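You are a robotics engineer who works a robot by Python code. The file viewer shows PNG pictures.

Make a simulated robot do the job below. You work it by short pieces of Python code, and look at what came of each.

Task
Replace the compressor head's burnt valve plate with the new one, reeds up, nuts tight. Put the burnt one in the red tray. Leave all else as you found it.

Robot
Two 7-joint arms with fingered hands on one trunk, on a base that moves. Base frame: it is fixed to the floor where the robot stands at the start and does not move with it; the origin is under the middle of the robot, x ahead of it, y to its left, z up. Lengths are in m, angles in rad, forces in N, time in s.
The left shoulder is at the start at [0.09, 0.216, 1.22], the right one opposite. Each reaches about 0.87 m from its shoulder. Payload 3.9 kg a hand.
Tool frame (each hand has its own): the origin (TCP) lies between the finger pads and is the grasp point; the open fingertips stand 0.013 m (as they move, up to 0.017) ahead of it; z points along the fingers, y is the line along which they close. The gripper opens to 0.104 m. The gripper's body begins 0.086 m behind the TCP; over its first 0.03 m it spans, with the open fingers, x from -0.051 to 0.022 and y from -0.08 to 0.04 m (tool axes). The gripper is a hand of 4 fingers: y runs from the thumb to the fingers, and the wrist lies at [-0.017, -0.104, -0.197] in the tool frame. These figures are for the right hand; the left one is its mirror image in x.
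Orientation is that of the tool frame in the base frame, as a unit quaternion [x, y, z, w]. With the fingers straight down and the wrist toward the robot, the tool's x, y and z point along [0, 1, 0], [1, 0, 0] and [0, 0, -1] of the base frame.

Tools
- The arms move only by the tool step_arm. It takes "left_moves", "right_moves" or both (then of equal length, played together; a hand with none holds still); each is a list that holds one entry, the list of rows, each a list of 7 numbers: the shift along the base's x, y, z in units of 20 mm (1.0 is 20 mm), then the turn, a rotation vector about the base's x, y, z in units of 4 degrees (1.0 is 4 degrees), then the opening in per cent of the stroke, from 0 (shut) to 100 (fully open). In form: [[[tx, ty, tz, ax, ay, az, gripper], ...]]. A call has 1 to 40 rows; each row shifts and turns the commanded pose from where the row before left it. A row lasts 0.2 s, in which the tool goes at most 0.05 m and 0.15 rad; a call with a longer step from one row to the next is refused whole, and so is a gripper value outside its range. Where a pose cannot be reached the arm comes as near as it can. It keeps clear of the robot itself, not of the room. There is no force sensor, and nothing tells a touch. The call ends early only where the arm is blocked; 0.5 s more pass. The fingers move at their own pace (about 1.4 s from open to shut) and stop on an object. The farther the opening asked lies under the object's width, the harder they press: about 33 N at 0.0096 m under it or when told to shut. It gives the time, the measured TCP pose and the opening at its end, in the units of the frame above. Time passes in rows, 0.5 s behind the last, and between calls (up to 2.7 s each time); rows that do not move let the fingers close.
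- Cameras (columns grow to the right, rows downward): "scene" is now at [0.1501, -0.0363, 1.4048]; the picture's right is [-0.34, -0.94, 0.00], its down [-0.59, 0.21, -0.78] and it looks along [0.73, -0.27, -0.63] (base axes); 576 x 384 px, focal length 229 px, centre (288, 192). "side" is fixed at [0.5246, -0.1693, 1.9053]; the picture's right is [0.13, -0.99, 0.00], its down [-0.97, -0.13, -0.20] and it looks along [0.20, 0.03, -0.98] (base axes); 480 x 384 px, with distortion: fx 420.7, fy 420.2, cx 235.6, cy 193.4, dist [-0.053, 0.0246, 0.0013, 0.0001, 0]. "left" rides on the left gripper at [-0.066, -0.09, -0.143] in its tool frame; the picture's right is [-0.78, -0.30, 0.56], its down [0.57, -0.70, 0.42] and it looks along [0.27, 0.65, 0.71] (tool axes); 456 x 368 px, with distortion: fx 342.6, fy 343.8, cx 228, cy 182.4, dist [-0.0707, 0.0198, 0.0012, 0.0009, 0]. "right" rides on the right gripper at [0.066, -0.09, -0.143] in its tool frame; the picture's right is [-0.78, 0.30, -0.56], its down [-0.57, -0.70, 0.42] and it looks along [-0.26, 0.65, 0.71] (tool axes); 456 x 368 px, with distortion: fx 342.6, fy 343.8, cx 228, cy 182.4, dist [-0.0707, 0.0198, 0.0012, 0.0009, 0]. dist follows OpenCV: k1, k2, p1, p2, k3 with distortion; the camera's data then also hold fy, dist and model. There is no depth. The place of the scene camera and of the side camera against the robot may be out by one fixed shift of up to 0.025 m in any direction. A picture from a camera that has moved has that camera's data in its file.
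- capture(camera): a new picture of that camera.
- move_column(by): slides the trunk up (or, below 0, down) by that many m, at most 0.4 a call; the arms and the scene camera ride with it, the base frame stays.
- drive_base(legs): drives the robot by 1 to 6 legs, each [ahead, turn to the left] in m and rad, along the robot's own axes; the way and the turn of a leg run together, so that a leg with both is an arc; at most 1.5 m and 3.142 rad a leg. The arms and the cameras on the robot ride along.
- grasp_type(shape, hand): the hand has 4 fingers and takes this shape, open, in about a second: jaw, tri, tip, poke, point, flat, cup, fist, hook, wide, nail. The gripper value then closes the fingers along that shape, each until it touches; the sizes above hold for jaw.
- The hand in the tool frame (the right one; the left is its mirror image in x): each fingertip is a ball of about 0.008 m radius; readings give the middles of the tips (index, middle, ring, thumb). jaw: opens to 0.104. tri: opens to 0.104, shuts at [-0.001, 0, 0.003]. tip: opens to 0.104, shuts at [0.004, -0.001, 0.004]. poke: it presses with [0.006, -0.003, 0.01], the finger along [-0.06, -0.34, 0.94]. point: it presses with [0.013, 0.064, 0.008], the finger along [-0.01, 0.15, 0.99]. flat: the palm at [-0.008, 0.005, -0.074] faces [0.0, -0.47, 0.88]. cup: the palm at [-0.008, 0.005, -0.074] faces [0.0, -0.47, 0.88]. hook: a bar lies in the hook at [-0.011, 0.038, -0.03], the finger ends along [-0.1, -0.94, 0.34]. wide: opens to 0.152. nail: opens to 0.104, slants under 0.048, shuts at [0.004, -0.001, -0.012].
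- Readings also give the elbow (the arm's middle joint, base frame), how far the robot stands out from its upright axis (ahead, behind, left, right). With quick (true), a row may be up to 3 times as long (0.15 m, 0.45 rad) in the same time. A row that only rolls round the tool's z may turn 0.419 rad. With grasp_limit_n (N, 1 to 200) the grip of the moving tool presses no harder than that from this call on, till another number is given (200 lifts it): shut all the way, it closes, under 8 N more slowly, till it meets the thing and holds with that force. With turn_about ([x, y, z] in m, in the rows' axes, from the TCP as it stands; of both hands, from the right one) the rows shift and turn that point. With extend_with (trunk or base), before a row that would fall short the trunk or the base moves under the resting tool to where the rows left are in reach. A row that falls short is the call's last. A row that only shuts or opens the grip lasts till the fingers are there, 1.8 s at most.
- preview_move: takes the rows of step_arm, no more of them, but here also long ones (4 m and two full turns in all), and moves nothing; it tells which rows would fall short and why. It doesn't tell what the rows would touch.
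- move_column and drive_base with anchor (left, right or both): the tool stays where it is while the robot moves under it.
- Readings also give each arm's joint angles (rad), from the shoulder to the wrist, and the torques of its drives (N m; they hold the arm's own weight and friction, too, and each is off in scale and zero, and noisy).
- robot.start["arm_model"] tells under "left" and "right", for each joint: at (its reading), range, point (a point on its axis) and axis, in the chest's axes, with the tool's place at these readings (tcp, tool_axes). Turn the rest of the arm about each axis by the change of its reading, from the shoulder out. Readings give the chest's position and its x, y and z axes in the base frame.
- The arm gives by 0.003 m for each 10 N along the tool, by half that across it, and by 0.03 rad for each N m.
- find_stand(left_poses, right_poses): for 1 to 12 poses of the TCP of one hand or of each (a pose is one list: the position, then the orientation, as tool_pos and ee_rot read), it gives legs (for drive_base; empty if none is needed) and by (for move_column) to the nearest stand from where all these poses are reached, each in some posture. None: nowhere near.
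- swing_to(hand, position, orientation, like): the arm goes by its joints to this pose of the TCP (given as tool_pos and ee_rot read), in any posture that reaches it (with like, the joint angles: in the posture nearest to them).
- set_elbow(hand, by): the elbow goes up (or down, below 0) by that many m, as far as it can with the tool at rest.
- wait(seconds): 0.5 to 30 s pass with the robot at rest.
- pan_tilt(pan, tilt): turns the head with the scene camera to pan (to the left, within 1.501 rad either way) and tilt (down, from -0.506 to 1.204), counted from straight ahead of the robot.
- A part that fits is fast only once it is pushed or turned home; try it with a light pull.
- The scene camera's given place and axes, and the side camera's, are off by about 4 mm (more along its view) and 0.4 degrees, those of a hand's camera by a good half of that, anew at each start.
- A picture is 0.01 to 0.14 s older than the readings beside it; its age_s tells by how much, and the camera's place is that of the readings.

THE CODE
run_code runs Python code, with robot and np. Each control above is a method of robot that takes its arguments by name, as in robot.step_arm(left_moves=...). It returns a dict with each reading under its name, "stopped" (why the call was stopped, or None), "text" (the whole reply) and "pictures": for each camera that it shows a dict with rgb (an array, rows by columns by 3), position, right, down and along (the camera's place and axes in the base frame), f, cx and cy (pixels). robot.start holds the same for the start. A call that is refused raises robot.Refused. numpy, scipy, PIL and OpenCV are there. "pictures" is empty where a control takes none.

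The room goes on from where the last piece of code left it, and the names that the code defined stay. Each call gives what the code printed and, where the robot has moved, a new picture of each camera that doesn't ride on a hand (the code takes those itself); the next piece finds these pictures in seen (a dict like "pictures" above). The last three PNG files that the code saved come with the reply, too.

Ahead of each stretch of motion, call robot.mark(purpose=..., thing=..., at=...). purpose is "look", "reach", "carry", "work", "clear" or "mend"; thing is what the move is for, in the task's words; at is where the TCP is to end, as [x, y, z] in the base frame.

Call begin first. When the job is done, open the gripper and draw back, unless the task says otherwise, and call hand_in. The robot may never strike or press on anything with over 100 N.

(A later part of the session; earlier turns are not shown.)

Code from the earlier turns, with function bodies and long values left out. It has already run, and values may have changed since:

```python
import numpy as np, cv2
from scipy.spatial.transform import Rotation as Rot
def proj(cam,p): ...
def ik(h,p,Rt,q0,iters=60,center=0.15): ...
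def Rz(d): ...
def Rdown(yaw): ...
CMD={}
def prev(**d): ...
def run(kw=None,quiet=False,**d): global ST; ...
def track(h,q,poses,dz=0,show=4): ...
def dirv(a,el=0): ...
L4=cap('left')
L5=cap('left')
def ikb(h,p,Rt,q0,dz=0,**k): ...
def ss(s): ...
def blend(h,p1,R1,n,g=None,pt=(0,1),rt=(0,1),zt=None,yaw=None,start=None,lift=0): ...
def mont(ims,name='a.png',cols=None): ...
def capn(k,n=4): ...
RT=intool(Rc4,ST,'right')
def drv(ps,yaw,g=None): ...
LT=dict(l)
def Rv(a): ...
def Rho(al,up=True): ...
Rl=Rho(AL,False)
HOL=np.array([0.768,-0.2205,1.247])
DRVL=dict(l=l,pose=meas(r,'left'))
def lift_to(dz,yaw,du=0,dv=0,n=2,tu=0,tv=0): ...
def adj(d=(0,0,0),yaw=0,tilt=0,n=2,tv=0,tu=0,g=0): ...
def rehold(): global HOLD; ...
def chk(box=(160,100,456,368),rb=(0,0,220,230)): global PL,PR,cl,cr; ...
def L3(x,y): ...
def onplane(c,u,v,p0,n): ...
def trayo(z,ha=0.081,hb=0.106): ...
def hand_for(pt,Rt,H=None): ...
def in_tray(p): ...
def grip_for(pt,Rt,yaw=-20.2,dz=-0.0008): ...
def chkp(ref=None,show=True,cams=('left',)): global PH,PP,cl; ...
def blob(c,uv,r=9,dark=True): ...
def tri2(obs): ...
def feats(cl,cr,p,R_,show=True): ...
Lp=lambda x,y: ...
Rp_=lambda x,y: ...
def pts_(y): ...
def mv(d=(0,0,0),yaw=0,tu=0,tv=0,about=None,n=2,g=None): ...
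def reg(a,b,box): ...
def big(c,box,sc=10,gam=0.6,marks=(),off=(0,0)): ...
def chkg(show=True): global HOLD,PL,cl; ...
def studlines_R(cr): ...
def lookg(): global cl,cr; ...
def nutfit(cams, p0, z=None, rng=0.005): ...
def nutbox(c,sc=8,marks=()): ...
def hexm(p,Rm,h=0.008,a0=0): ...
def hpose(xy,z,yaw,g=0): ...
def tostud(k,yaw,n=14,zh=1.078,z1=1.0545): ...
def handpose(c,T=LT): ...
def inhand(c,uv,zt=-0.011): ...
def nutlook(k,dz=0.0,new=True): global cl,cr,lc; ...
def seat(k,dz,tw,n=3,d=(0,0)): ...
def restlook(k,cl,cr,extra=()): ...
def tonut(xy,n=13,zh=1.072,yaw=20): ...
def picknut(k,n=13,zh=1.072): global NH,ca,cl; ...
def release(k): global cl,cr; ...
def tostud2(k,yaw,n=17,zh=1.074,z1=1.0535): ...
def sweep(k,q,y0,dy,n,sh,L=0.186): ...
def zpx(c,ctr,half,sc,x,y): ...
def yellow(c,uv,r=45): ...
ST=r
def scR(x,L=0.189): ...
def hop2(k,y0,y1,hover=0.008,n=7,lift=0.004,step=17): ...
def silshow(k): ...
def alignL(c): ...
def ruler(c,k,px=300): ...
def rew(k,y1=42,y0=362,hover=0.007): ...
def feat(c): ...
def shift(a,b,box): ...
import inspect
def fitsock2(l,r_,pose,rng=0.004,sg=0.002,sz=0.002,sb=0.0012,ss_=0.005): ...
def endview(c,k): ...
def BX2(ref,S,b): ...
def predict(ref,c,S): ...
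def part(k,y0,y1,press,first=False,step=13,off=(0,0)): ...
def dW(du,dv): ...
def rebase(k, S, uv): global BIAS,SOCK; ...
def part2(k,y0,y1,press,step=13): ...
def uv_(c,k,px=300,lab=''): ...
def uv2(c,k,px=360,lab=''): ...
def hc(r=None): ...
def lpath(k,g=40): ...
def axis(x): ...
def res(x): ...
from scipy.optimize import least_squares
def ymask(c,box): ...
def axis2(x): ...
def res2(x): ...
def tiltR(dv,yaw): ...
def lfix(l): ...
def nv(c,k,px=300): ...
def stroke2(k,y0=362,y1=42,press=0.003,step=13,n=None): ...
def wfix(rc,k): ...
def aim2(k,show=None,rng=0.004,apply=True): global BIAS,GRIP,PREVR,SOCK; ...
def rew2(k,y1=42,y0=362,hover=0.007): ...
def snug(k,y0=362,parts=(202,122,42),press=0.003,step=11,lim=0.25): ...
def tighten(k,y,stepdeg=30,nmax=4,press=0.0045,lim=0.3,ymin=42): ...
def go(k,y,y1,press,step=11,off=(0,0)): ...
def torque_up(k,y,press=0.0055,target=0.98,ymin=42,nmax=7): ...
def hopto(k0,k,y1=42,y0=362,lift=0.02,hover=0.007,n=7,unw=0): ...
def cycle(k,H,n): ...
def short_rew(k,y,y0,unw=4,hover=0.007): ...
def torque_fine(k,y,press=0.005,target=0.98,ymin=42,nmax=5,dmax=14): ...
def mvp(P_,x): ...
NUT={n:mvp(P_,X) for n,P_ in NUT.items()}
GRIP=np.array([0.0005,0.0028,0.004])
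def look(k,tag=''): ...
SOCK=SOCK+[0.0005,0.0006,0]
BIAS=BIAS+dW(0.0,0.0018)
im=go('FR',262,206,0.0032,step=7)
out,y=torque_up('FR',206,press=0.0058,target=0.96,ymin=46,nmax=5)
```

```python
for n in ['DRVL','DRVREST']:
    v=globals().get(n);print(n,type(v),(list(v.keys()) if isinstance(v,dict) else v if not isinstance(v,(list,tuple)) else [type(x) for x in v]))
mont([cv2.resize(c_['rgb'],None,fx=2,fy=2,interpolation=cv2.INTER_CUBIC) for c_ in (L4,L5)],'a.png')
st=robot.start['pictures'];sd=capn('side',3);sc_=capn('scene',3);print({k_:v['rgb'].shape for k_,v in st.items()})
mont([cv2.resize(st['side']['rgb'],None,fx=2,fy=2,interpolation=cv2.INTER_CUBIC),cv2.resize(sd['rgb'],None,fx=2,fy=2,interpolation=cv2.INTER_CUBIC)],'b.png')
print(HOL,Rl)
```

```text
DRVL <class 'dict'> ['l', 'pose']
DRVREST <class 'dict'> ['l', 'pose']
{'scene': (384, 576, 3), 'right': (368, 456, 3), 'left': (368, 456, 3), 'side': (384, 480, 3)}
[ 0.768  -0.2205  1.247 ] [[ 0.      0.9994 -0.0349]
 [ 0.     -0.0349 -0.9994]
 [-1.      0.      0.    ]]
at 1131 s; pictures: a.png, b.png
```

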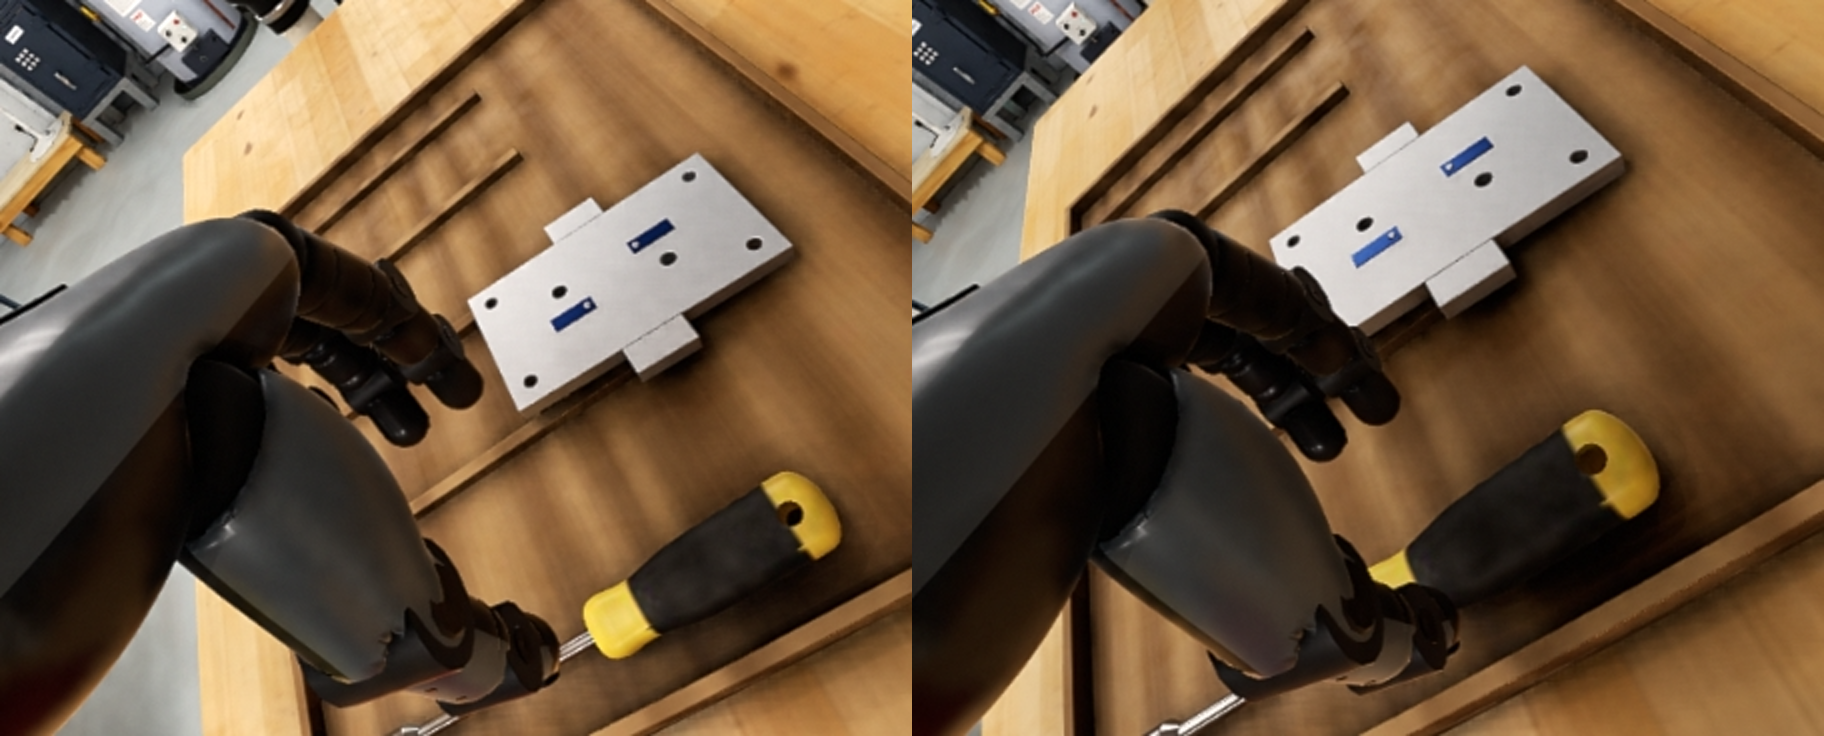

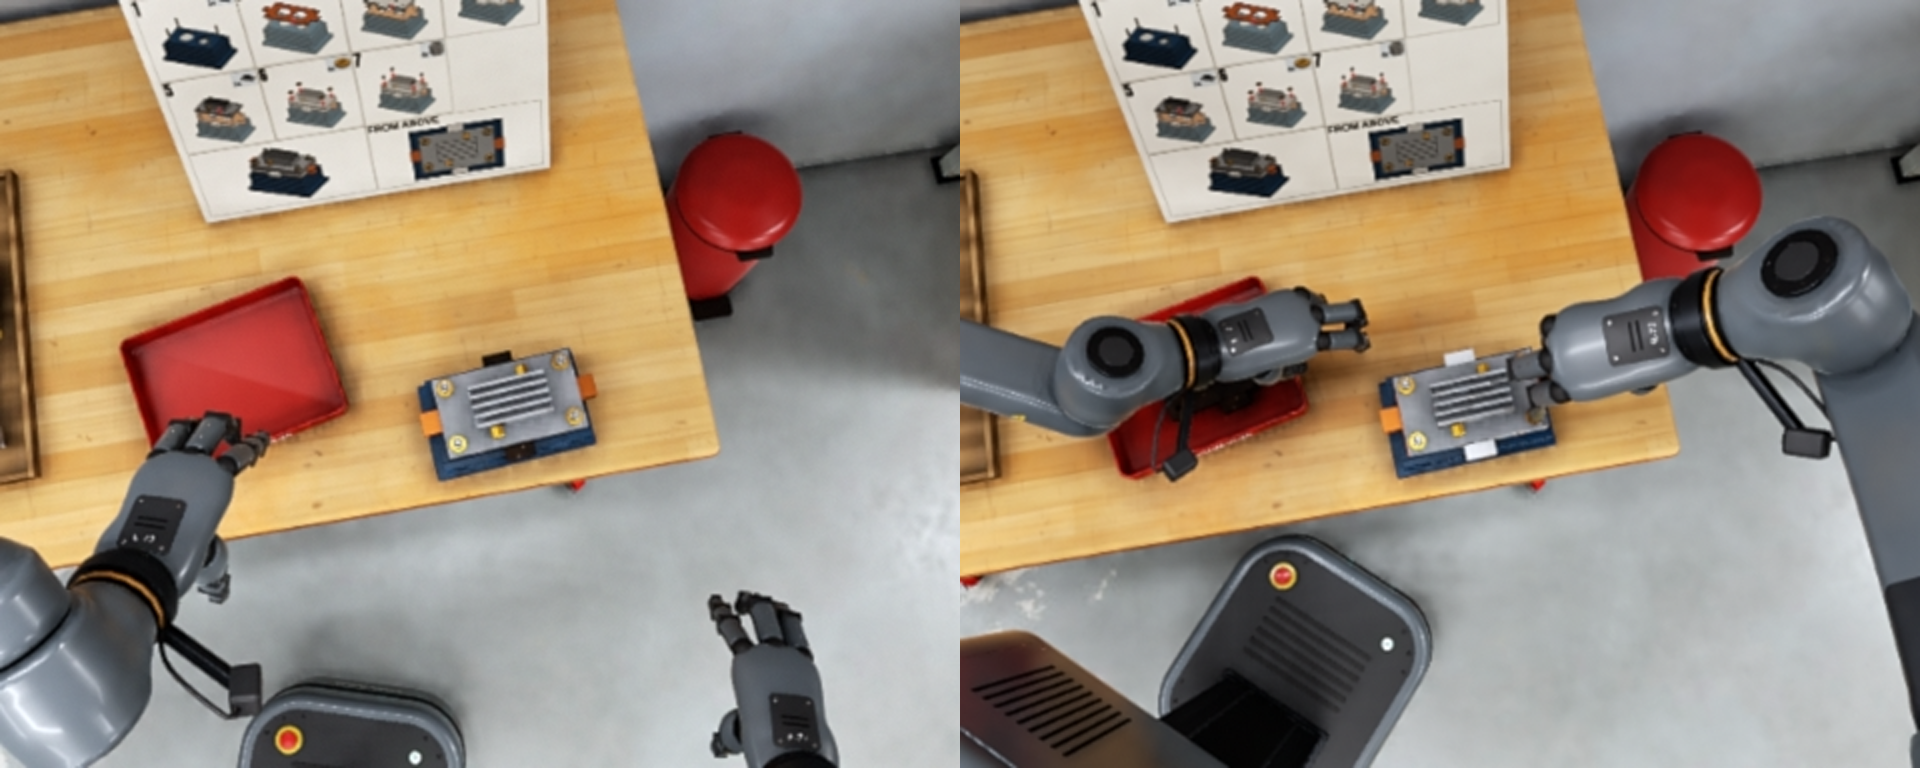

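```python
k='FR';HX=np.array([0.755,-0.15]);ZS=1.085;YH=170
top=NUT[k];t0=CMD['right'][0]+CMD['right'][1]@SOCK+BIAS
pr=[drv(t0,111),drv(t0+[0,0,0.001],117)]+[drv(top+[0,0,z],119) for z in (-0.001,0.004)]
a0=top+[0,0,0.004];a1=np.r_[HX,ZS];n=11
for i in range(1,n+1):
    u=i/n;c=1-(1-min(1,u/0.55))**2;a=ss((u-0.12)/0.88);pr.append(drv(a0+(a1-a0)*[a,a,c*0.8+0.2*a],119+(YH-119)*ss((u-0.05)/0.95)))
Rl=Rho(-92,False);HOL=np.r_[HX,ZS+0.153]-Rl@np.array([0,0,0.001]);pre=HOL-0.06*Rl[:,2]
print(np.degrees(Rot.from_matrix(Rl@CMD['left'][1].T).magnitude()))
pl_=blend('left',pre,Rl,19,g=54,zt=(0,0.8))
print(max(np.degrees(Rot.from_matrix(b[1]@a[1].T).magnitude()) for a,b in zip(pl_,pl_[1:])),max(np.degrees(Rot.from_matrix(b[1]@a[1].T).magnitude()) for a,b in zip(pr,pr[1:])))
_=prev(left=pl_,right=pr)
q=track('left',np.array(ST['left_joint angles']),pl_+[(HOL,Rl,54)],show=5)
BUTT=np.array([0.790,0.445,0.961]);AZ=18.3;Rf=Rdown(AZ+90);PF=BUTT-0.075*dirv(AZ)+0.003*dirv(AZ+90);PF[2]=0.9605
print(PF);pc=blend('left',PF+[0,0,0.10],Rf,28,start=(pre,Rl,0));q=track('left',q,pc+[(PF,Rf,0)],show=3)
```

```text
95.7438480211295
6.672336981207153 6.438801471608731
every row is in reach
left fingertips at the last pose, as now bent (base frame): [[0.789, -0.095, 1.247], [0.789, -0.095, 1.226], [0.752, -0.036, 1.207], [0.723, -0.092, 1.237]]
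right fingertips at the last pose, as now bent (base frame): [[0.739, -0.156, 1.284], [0.739, -0.137, 1.286], [0.769, -0.133, 1.354], [0.775, -0.152, 1.284]]
   4 [ 0.3   1.39 -1.02  2.32 -0.37 -0.38  1.8 ] 0.0
   9 [-0.06  1.13 -0.59  2.31 -0.17 -0.25  1.89] 0.0
   14 [-0.19  0.73 -0.46  2.32  0.01 -0.27  1.87] 0.0
   19 [-0.14  0.29 -0.53  2.18 -0.02 -0.34  1.76] 0.0
[0.7179 0.4243 0.9605]
   2 [-0.36  0.45 -0.41  2.38  0.05 -0.39  1.82] 0.0
   5 [-0.49  0.44 -0.36  2.48 -0.03 -0.58  1.9 ] 0.0096
   6 [-0.54  0.46 -0.34  2.48 -0.06 -0.65  1.95] 0.0429
   7 [-0.59  0.48 -0.32  2.48 -0.09 -0.72  2.  ] 0.0772
   8 [-0.64  0.49 -0.29  2.48 -0.1  -0.8   2.03] 0.1122
   9 [-0.68  0.47 -0.26  2.48 -0.09 -0.89  2.02] 0.1462
   10 [-0.72  0.41 -0.23  2.48 -0.08 -1.    1.98] 0.1755
   11 [-0.73  0.3  -0.21  2.48 -0.09 -1.13  1.89] 0.1934
   12 [-0.71  0.14 -0.18  2.48 -0.12 -1.27  1.78] 0.1931
   13 [-0.66  0.   -0.14  2.48 -0.17 -1.4   1.68] 0.1762
   14 [-0.59 -0.08 -0.09  2.48 -0.23 -1.51  1.62] 0.1502
   15 [-0.52 -0.12 -0.02  2.48 -0.27 -1.61  1.59] 0.1198
   16 [-0.45 -0.13  0.05  2.48 -0.31 -1.7   1.58] 0.0865
   17 [-0.39 -0.12  0.11  2.48 -0.35 -1.78  1.57] 0.0514
   18 [-0.34 -0.11  0.17  2.48 -0.38 -1.84  1.56] 0.0154
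   20 [-0.23 -0.13  0.31  2.39 -0.49 -1.91  1.49] 0.0
   23 [-0.03 -0.2   0.55  2.19 -0.73 -1.89  1.35] 0.0
   26 [ 0.14 -0.24  0.76  2.03 -0.92 -1.81  1.28] 0.0
   28 [ 0.04 -0.25  0.76  1.79 -0.86 -1.62  1.51] 0.0
at 1131 s; pictures: scene, side
```

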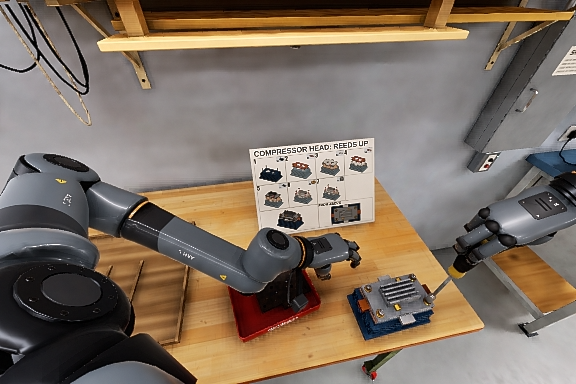

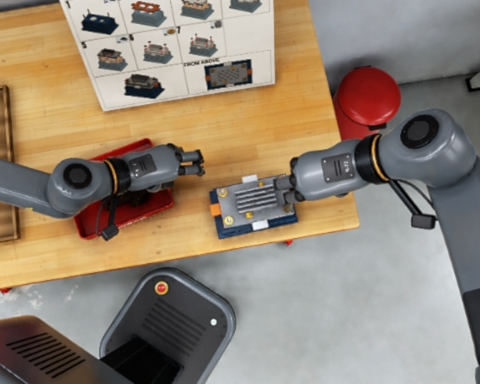

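```python
robot.mark(purpose='carry',thing='nut driver',at=[float(x) for x in pr[-1][0]])
r=run(left=pl_,right=pr,quiet=True);print(r['stopped'],hc(),r['left_tool_pos'],r['right_tool_pos'],r['left_joint angles'])
l=capn('left',3);r_=capn('right',3);ph,Rh=handpose(r_,RT);pl,Rl_=handpose(l,LT);print(pl-CMD['left'][0],ph-CMD['right'][0])
dS=(SOCK-GRIP)/np.linalg.norm(SOCK-GRIP);ax=ph+(SOCK-np.linspace(0,0.228,20)[:,None]*dS)@Rh.T
a=cv2.resize(l['rgb'],None,fx=2,fy=2,interpolation=cv2.INTER_CUBIC);b=cv2.resize(r_['rgb'],None,fx=2,fy=2,interpolation=cv2.INTER_CUBIC)
for im,c_ in ((a,l),(b,r_)):
    for q in proj(c_,ax): cv2.circle(im,(int(q[0]*2),int(q[1]*2)),2,(0,255,0),-1)
mont([a,b]);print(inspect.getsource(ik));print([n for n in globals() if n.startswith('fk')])
```

```text
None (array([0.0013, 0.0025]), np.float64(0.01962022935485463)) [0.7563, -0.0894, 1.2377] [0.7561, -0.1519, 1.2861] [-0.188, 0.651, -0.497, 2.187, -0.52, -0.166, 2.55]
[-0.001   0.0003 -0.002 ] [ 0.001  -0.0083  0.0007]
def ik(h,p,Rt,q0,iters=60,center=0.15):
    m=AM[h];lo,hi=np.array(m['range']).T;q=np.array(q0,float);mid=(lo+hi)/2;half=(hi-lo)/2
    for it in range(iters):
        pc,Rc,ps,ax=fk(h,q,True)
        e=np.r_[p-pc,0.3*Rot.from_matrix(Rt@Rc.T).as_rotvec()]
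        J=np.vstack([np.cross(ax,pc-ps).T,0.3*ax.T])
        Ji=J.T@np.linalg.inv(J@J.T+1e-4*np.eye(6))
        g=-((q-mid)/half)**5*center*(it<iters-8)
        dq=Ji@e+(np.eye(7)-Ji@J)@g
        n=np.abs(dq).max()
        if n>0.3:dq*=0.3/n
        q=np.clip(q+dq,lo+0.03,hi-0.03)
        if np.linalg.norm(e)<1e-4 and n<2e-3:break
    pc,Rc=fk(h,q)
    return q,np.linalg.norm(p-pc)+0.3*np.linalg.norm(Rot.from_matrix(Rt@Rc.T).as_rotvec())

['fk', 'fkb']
at 1136 s; pictures: scene, side, a.png
```

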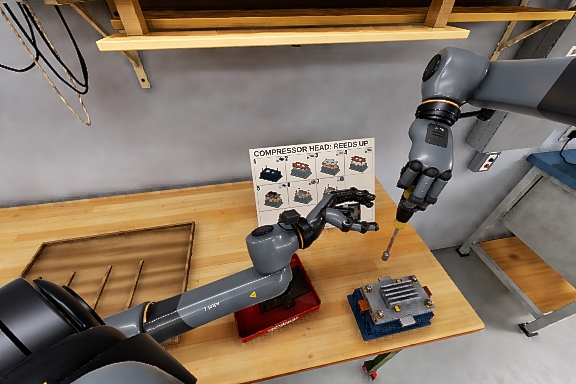

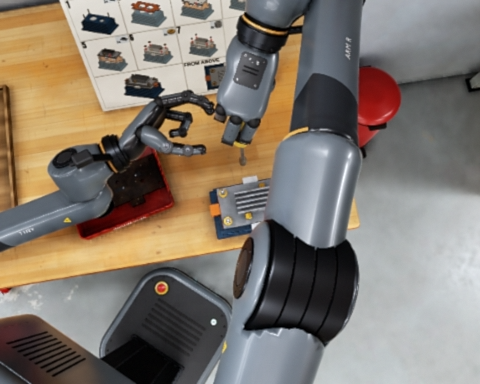

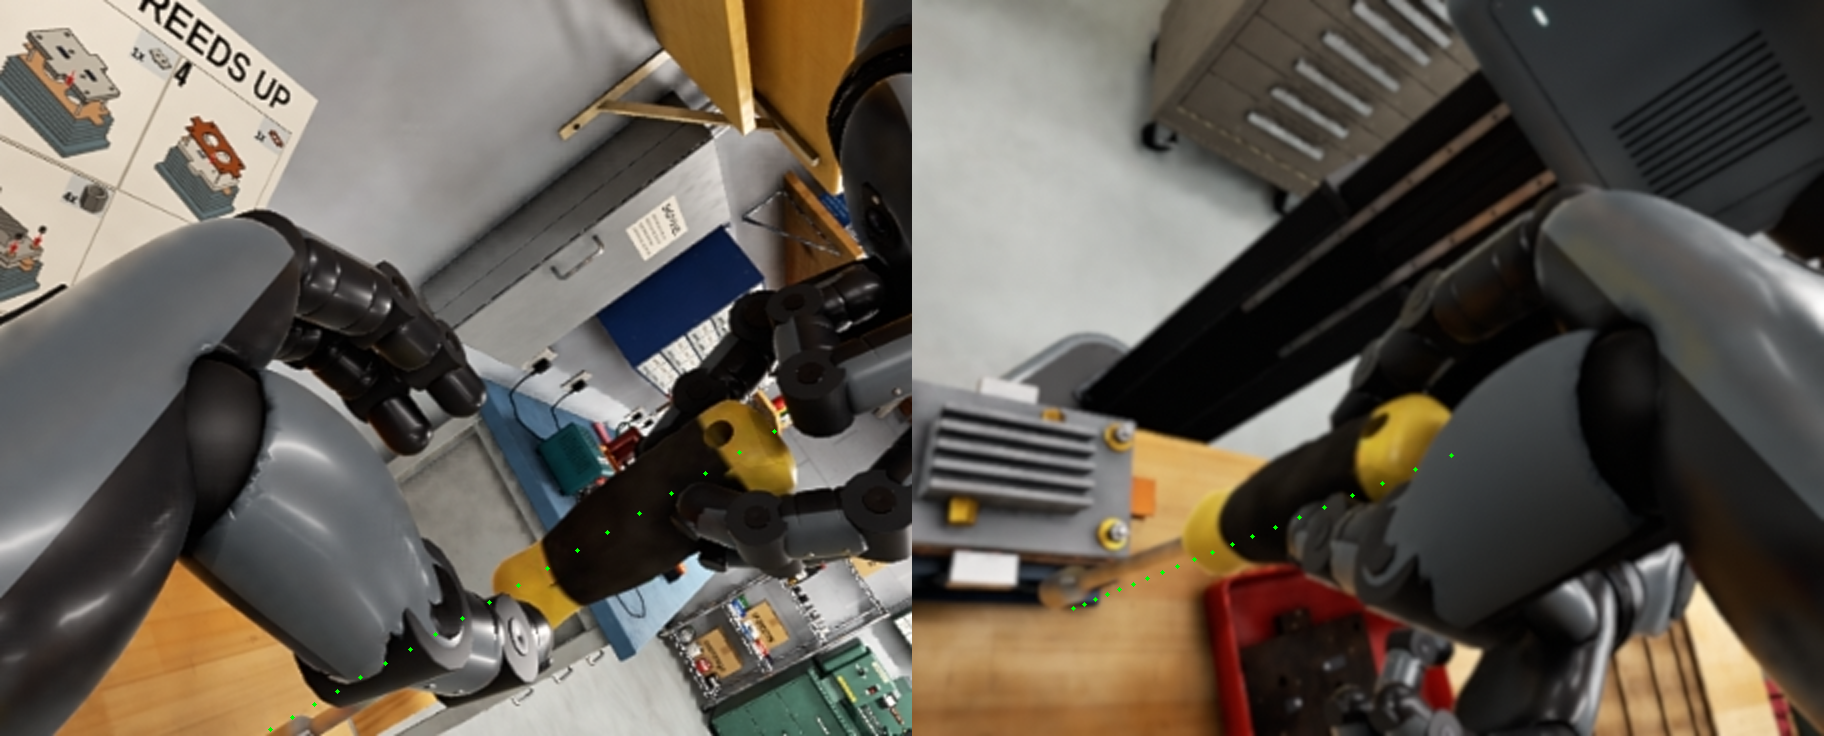

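```python
obs=[(l,(374,223.5),0.216),(l,(268,291),0.1335),(r_,(72.5,295),0.0),(r_,(152,265),0.131)]
lin=[(l,(316,261)),(r_,(110,282)),(r_,(185,245))]
def res3(x):
    s,dv=axis2(x);out=[]
    for c_,uv,t in obs: out+=list((np.ravel(proj(c_,(s+dv*t)[None]))-uv)*(0.6 if c_ is l or t>0 else 1))
    for c_,uv in lin:
        u=proj(c_,np.array([s+dv*0.05,s+dv*0.19]));t=(u[1]-u[0])/np.linalg.norm(u[1]-u[0]);out.append((np.array(uv)-u[0])@[-t[1],t[0]]*0.7)
    g=Rh.T@(s+dv*0.195-ph);out+=list((g[:2]-hc()[0])/0.002);return np.array(out)
o=least_squares(res3,[HX[0],HX[1],ZS,0,0],x_scale=[1e-3]*3+[5e-3]*2);s,dv=axis2(o.x);print(np.round(o.fun,1),s,np.degrees(dv[:2]),np.round(Rh.T@(s-ph)*1e3,1))
# grasp: tool x along the driver toward the socket
zx=dirv(-95);xx=-dv;zz=zx-xx*(zx@xx);zz/=np.linalg.norm(zz);Rg=np.c_[xx,np.cross(zz,xx),zz];PG=s+dv*0.153-Rg@np.array([0,0,0.001]);print(PG,np.round(Rg,3))
print('right tips in the left tool frame',np.round((ph+np.array(ST['right_fingertips'])@Rh.T-PG)@Rg*1e3))
q0=np.array(ST['left_joint angles']);qg,e=ikb('left',PG,Rg,q0);print(qg,e)
for seed in ([0.14,-0.24,0.76,2.03,-0.92,-1.81,1.28],[0.3,0.3,0.3,2,-0.5,-1.8,2.2],[0.6,0.9,-0.5,2,0,-1.5,2.8],[0.3,0.5,0,2,2,1.5,-1]):
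    qq,e=ikb('left',PF+[0,0,0.08],Rf,np.array(seed));print(np.round(qq,2),round(e,4))
```

```text
[ 0.8  1.4  1.6  1.1  0.1  0.1 -0.5  0.2 -1.7  0.7 -4.8  2.4 -1. ] [ 0.7486 -0.1612  1.0883] [1.3782 0.9473] [ 38.2 -10.6 193.4]
[ 0.7524 -0.1577  1.2412] [[-0.024  0.996 -0.087]
 [-0.017 -0.087 -0.996]
 [-1.    -0.023  0.019]]
right tips in the left tool frame [[ -40.  -20.    3.]
 [ -43.  -16.  -18.]
 [-112.   11.  -23.]
 [ -40.   17.    2.]]
[-0.0902  0.3594 -0.5602  2.1735 -0.009  -0.3304  1.8632] 7.468709220297883e-08
[ 0.13 -0.24  0.78  1.98 -0.93 -1.78  1.32] 0.0
[ 0.12 -0.23  0.77  1.98 -0.92 -1.79  1.33] 0.0
[-0.61  1.15  0.08  2.21  0.72 -1.94  2.68] 0.0001
[ 0.11 -0.27  1.    2.28  2.26  1.79 -2.16] 0.0001
at 1136 s; pictures: none, as the robot has not moved
```

```python
lin=lin[:2];o=least_squares(res3,o.x,x_scale=[1e-3]*3+[5e-3]*2);s,dv=axis2(o.x);print(np.round(o.fun,1),s,np.degrees(dv[:2]))
xx=-dv;zz=zx-xx*(zx@xx);zz/=np.linalg.norm(zz);Rg=np.c_[xx,np.cross(zz,xx),zz];PG=s+dv*0.153-Rg@np.array([0,0,0.001]);print(PG)
CMD['left'][0]=pl.copy()
pl_=blend('left',PG,Rg,6,g=50)
robot.mark(purpose='reach',thing='nut driver',at=[float(x) for x in PG])
r=run(left=pl_,quiet=True);print(r['stopped'],r['left_tool_pos'],r['left_joint angles'],hc())
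l=capn('left',3);r_=capn('right',3);lt=dict(LT)
ims=[]
for c_ in (l,DRVL['l']):
    a=cv2.resize(c_['rgb'],None,fx=2,fy=2,interpolation=cv2.INTER_CUBIC)
    for q in proj(lt,np.array([[x_,0,0.001] for x_ in np.linspace(-0.075,0.153,20)])): cv2.circle(a,(int(q[0]*2),int(q[1]*2)),2,(0,255,0),-1)
    ims.append(a)
mont(ims);mont([cv2.resize(r_['rgb'],None,fx=2,fy=2,interpolation=cv2.INTER_CUBIC)],'b.png');print(DRVL['pose'])
```

```text
[-0.3  0.2  0.7  0.7 -0.2 -0.   1.   1.1 -0.3  0.   0.8 -0.8] [ 0.7486 -0.1615  1.0883] [1.4628 1.9893]
[ 0.7526 -0.1552  1.2411]
None [0.7534, -0.1561, 1.2415] [-0.01, 0.536, -0.623, 2.08, -0.492, -0.23, 2.515] (array([0.0013, 0.0025]), np.float64(0.01962022935485463))
(array([ 0.7684, -0.2191,  1.246 ]), array([[ 0.002 ,  0.9994, -0.036 ],
       [-0.002 , -0.036 , -0.9994],
       [-1.    ,  0.002 ,  0.002 ]]))
at 1137 s; pictures: scene, side, a.png, b.png
```

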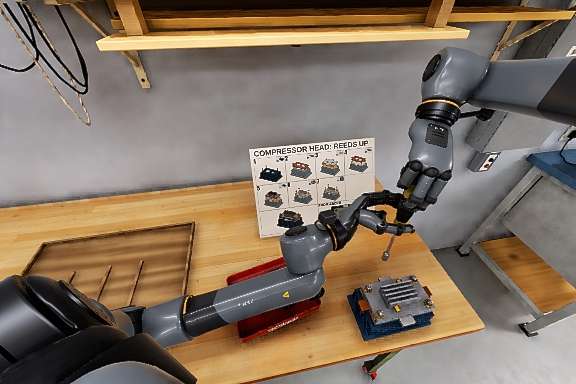

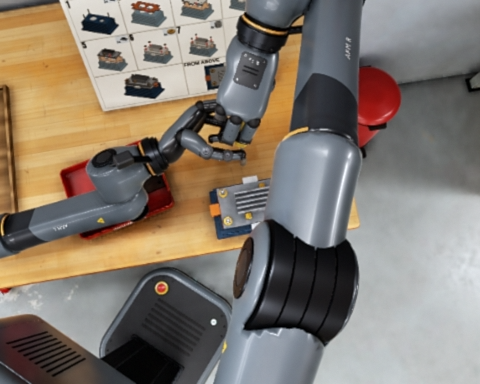

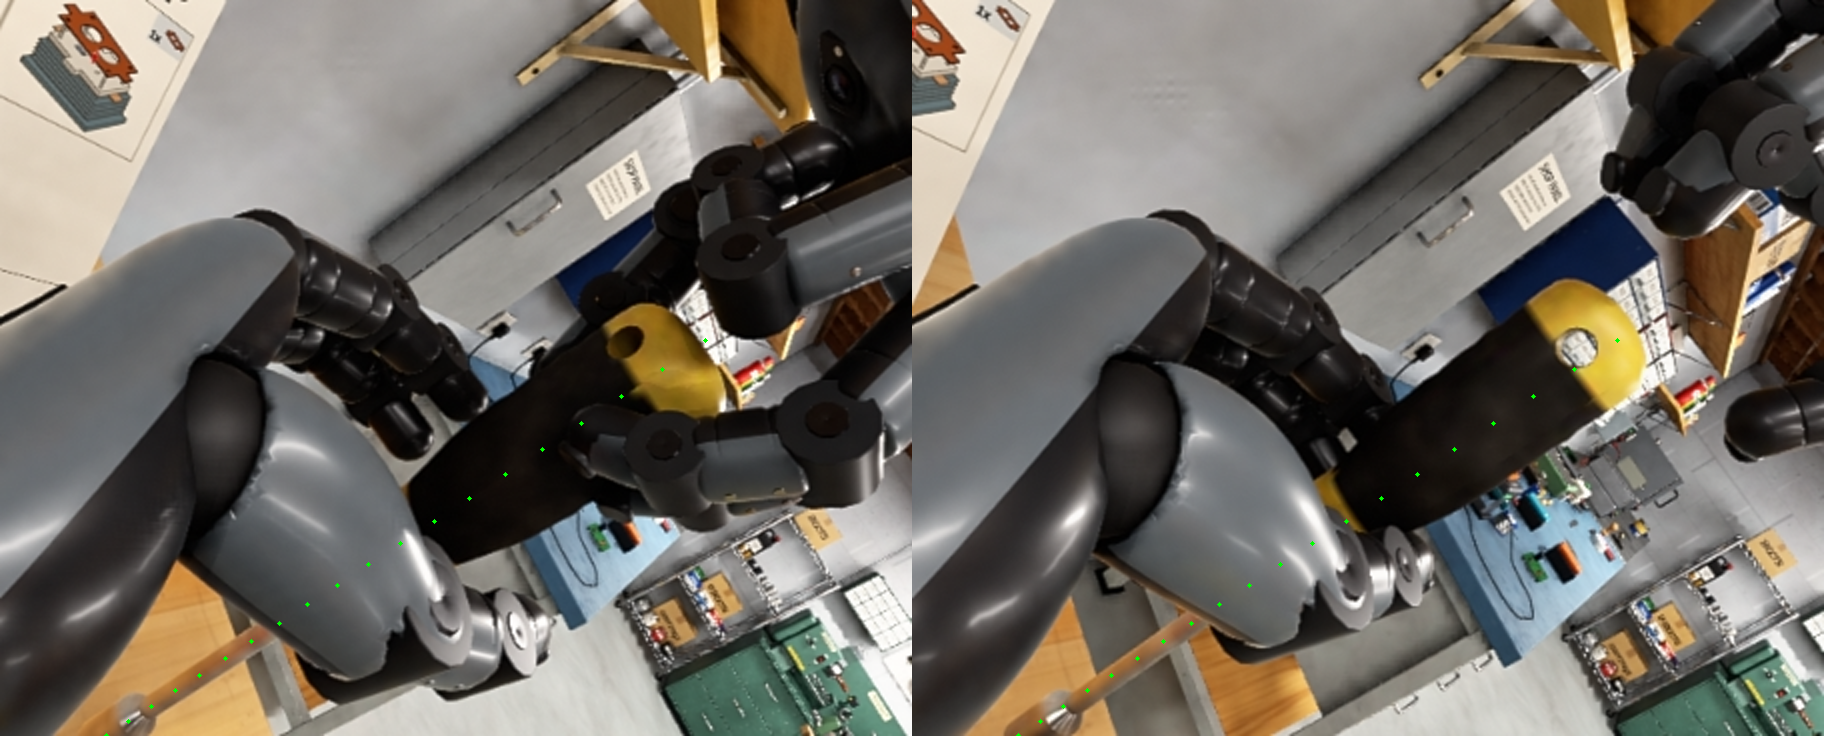

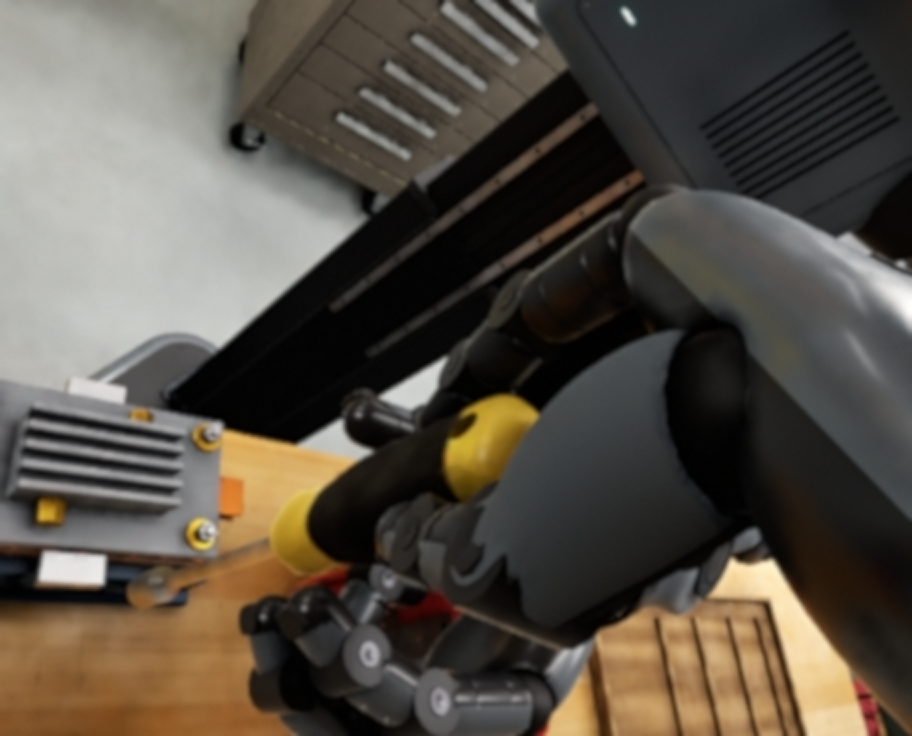

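```python
p,Rm,_=CMD['left'];p=p+0.002*Rm[:,2]
r=run(dict(grasp_limit_n=25),left=[(p,Rm,36),(p,Rm,0)],quiet=True);print(r['stopped'],r['left_width'],r['left_fingertips'],r['right_fingertips'])
l=capn('left',3);a=cv2.resize(l['rgb'],None,fx=2,fy=2,interpolation=cv2.INTER_CUBIC)
for q in proj(lt,np.array([[x_,0,0.001] for x_ in np.linspace(-0.075,0.153,20)])): cv2.circle(a,(int(q[0]*2),int(q[1]*2)),2,(0,255,0),-1)
mont([a])
```

```text
None 0.0165 [[-0.0085, 0.0157, 0.0039], [0.0104, 0.013, 0.0029], [0.0309, -0.0068, -0.0597], [0.0011, -0.0183, 0.0015]] [[0.0097, 0.0202, 0.0036], [-0.0112, 0.0176, 0.0043], [-0.03, -0.0042, -0.0641], [0.0059, -0.0166, 0.0023]]
at 1139 s; pictures: scene, side, a.png
```

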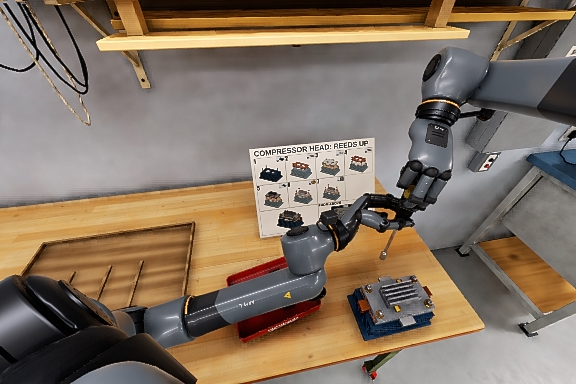

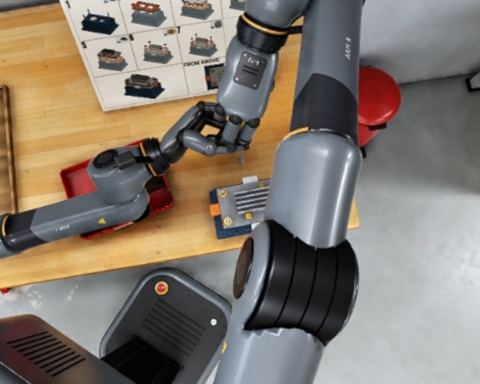

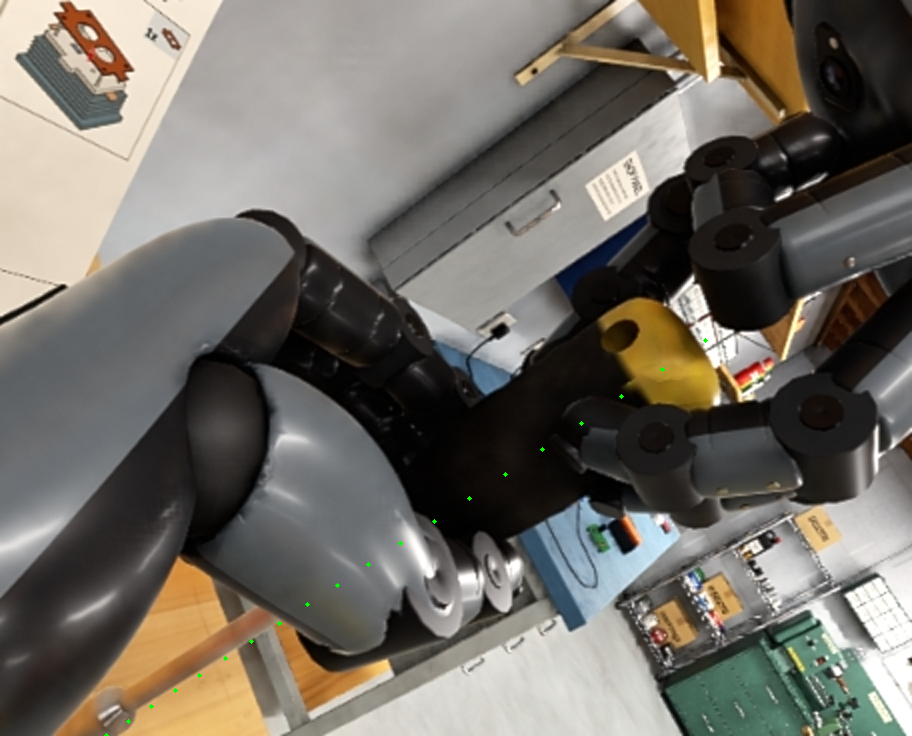

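```python
p,Rm,_=CMD['right']
robot.mark(purpose='clear',thing='nut driver',at=[float(x) for x in p+[0,-0.05,0.07]])
r=run(right=[(p,Rm,50)],quiet=True);print(r['stopped'],r['left_width'],r['left_fingertips'],r['right_fingertips'])
l2=capn('left',3);ims=[]
for c_ in (l,l2):
    a=cv2.resize(c_['rgb'],None,fx=2,fy=2,interpolation=cv2.INTER_CUBIC)
    for q in proj(lt,np.array([[x_,0,0.001] for x_ in np.linspace(-0.075,0.153,20)])): cv2.circle(a,(int(q[0]*2),int(q[1]*2)),2,(0,255,0),-1)
    ims.append(a)
mont(ims)
```

```text
None 0.0167 [[-0.0085, 0.0157, 0.0039], [0.0104, 0.013, 0.0029], [0.0299, -0.0053, -0.0638], [0.0011, -0.0183, 0.0015]] [[0.0098, 0.034, 0.0043], [-0.0111, 0.0336, 0.0041], [-0.0301, -0.0073, -0.054], [0.0005, -0.0345, 0.0032]]
at 1141 s; pictures: scene, side, a.png
```

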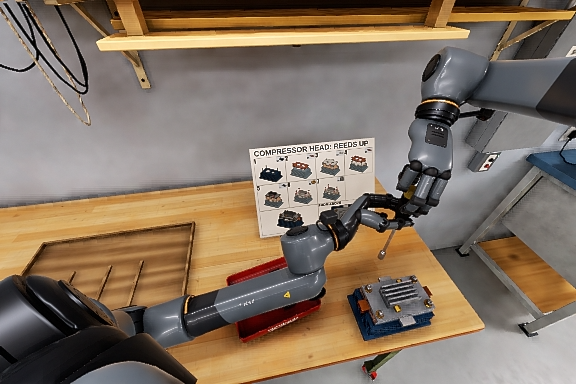

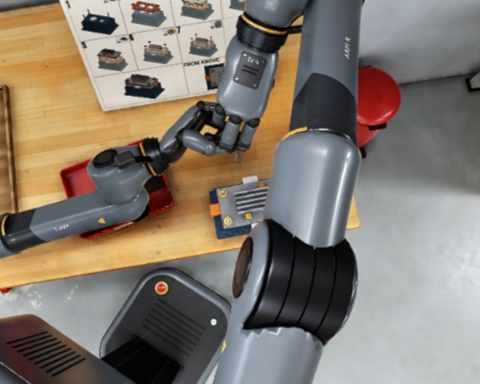

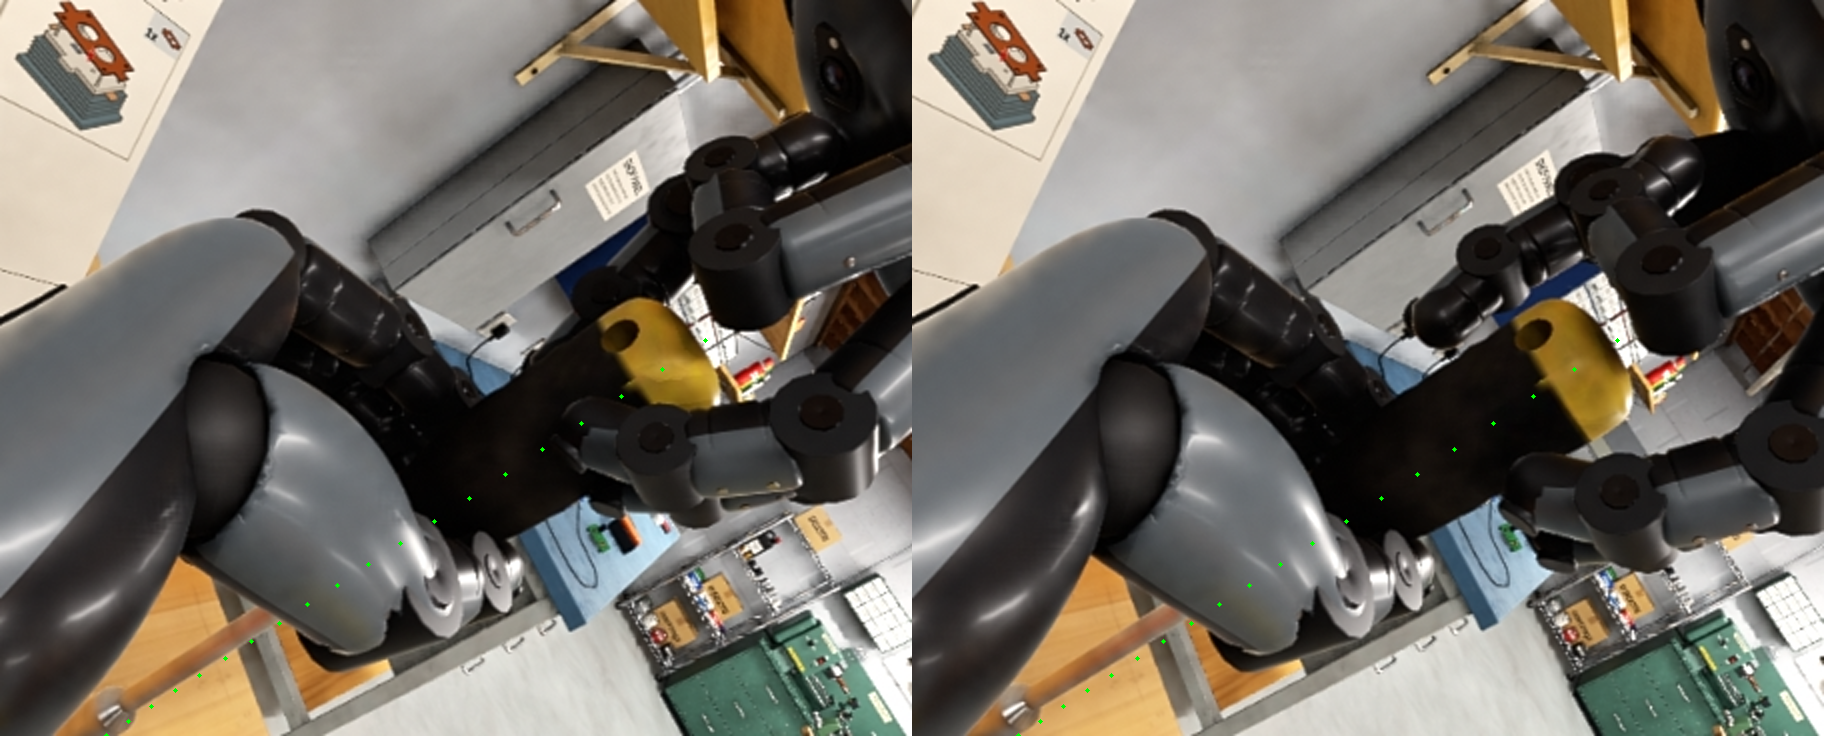

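```python
sc_=capn('scene',3);sd=capn('side',3);r_=capn('right',3);pl,Rl_=handpose(l2,LT)
mont([big(sc_,(360,190,420,275),sc=7,gam=0.8),big(r_,(40,190,280,330),sc=4,gam=0.8)])
WL=np.array([0.017,-0.104,-0.197])
p0,R0l,_=CMD['left'];PA=PF+[0,0,0.075];w0=p0+R0l@WL;w1=PA+Rf@WL;rv=Rot.from_matrix(Rf@R0l.T).as_rotvec();print(np.degrees(np.linalg.norm(rv)),w0,w1)
n=27;pc=[]
for i in range(1,n+1):
    u=i/n;a=ss(u);b=0.5*ss((u-0.06)/0.94)+0.5*np.clip((u-0.06)/0.94,0,1);Rm=Rot.from_rotvec(rv*b).as_matrix()@R0l
    w=w0+(w1-w0)*a+np.array([0.02,0,0.025])*np.sin(np.pi*a);pc.append((w-Rm@WL,Rm,0))
nb=np.array([-0.403,-0.120]);nb/=np.linalg.norm(nb)
for p,Rm,g in pc[1::2]:
    so=p+Rm@[0.153,0,0];bu=p+Rm@[-0.075,0,0];kn=p+Rm@[0,0.06,-0.06];cam=p+Rm@[-0.066,-0.09,-0.143]
    print(np.round(p,3),'sock',np.round(so,3),'butt',np.round(bu,3),'board',round(min((x[:2]-[0.877,0.195])@nb for x in (so,bu,kn,cam,p)),3))
q=track('left',np.array(ST['left_joint angles']),pc+[(PF,Rf,0)],show=4)
pR,RR_,_=CMD['right'];PRK=np.array([0.66,-0.37,1.27]);pr=[]
m=18;rvr=Rot.from_matrix(Rz(80)@Rdown(90)@RR_.T).as_rotvec()
for i in range(1,m+1):
    u=i/m;up=0.06*(1-(1-min(1,u/0.25))**2);a=ss((u-0.12)/0.88);b=ss((u-0.2)/0.8)
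    pr.append((pR+[0,0,up]+(PRK-pR-[0,0,0.06])*[a,a,ss((u-0.45)/0.55)],Rz(-80*b)@Rot.from_rotvec(rvr*b).as_matrix()@RR_,50+50*b))
pl_=[tuple(CMD['left'])]*3+pc
print(max(np.degrees(Rot.from_matrix(b[1]@a[1].T).magnitude()) for a,b in zip(pl_,pl_[1:])),max(np.linalg.norm(b[0]-a[0]) for a,b in zip(pl_,pl_[1:])),max(np.degrees(Rot.from_matrix(b[1]@a[1].T).magnitude()) for a,b in zip(pr,pr[1:])))
_=prev(left=pl_+[(PF,Rf,0)],right=pr)
```

```text
134.31107929554634 [0.6654 0.0474 1.2193] [0.7344 0.3202 1.2325]
[ 0.761 -0.146  1.241] sock [ 0.754 -0.15   1.088] butt [ 0.764 -0.144  1.316] board 0.132
[ 0.786 -0.123  1.223] sock [ 0.767 -0.117  1.071] butt [ 0.796 -0.126  1.297] board 0.104
[ 0.813 -0.09   1.202] sock [ 0.777 -0.075  1.054] butt [ 0.83  -0.098  1.274] board 0.075
[ 0.837 -0.048  1.177] sock [ 0.783 -0.025  1.036] butt [ 0.863 -0.06   1.246] board 0.046
[0.856 0.002 1.151] sock [0.782 0.031 1.02 ] butt [ 0.892 -0.012  1.215] board 0.022
[0.866 0.059 1.123] sock [0.772 0.09  1.006] butt [0.912 0.044 1.18 ] board 0.004
[0.867 0.12  1.096] sock [0.755 0.149 0.996] butt [0.921 0.107 1.146] board -0.017
[0.857 0.183 1.072] sock [0.73  0.205 0.99 ] butt [0.919 0.172 1.113] board -0.034
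[0.839 0.244 1.053] sock [0.7   0.256 0.989] butt [0.907 0.238 1.084] board -0.041
[0.814 0.299 1.039] sock [0.668 0.298 0.994] butt [0.886 0.299 1.062] board -0.038
[0.786 0.347 1.032] sock [0.636 0.332 1.002] butt [0.859 0.354 1.046] board -0.028
[0.757 0.386 1.03 ] sock [0.607 0.357 1.015] butt [0.83  0.4   1.037] board -0.013
[0.73  0.414 1.033] sock [0.583 0.372 1.028] butt [0.802 0.435 1.035] board 0.004
   3 [-0.12  0.37 -0.48  2.2   0.01 -0.45  1.91] 0.0
   7 [-0.18  0.26 -0.3   2.23  0.06 -0.8   1.83] 0.0
   11 [-0.2   0.24 -0.13  2.24  0.04 -1.15  1.86] 0.0
   15 [-0.22  0.22  0.04  2.21 -0.02 -1.47  1.87] 0.0
   19 [-0.22  0.15  0.21  2.14 -0.17 -1.74  1.78] 0.0
   23 [-0.09 -0.06  0.47  2.04 -0.55 -1.85  1.54] 0.0
   27 [-0.02 -0.21  0.68  1.81 -0.8  -1.67  1.54] 0.0
6.1500421021605405 0.03390023714808998 7.393229675536429
right hand would fall short: row 1, 2, 3, 4, 5 (row 1: joint 3, 6 at its end (1 is at the shoulder); short by 0.013 m and 0.0 rad; another posture of the arm reaches the last pose; with extend_with the robot looks for a place from which the rows are in reach)
left fingertips at the last pose, as now bent (base frame): [[0.721, 0.44, 0.958], [0.704, 0.431, 0.959], [0.691, 0.408, 1.026], [0.723, 0.405, 0.96]]
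right fingertips at the last pose, as now bent (base frame): [[0.653, -0.343, 1.268], [0.674, -0.343, 1.268], [0.693, -0.384, 1.326], [0.663, -0.412, 1.269]]
at 1141 s; pictures: scene, side, a.png
```

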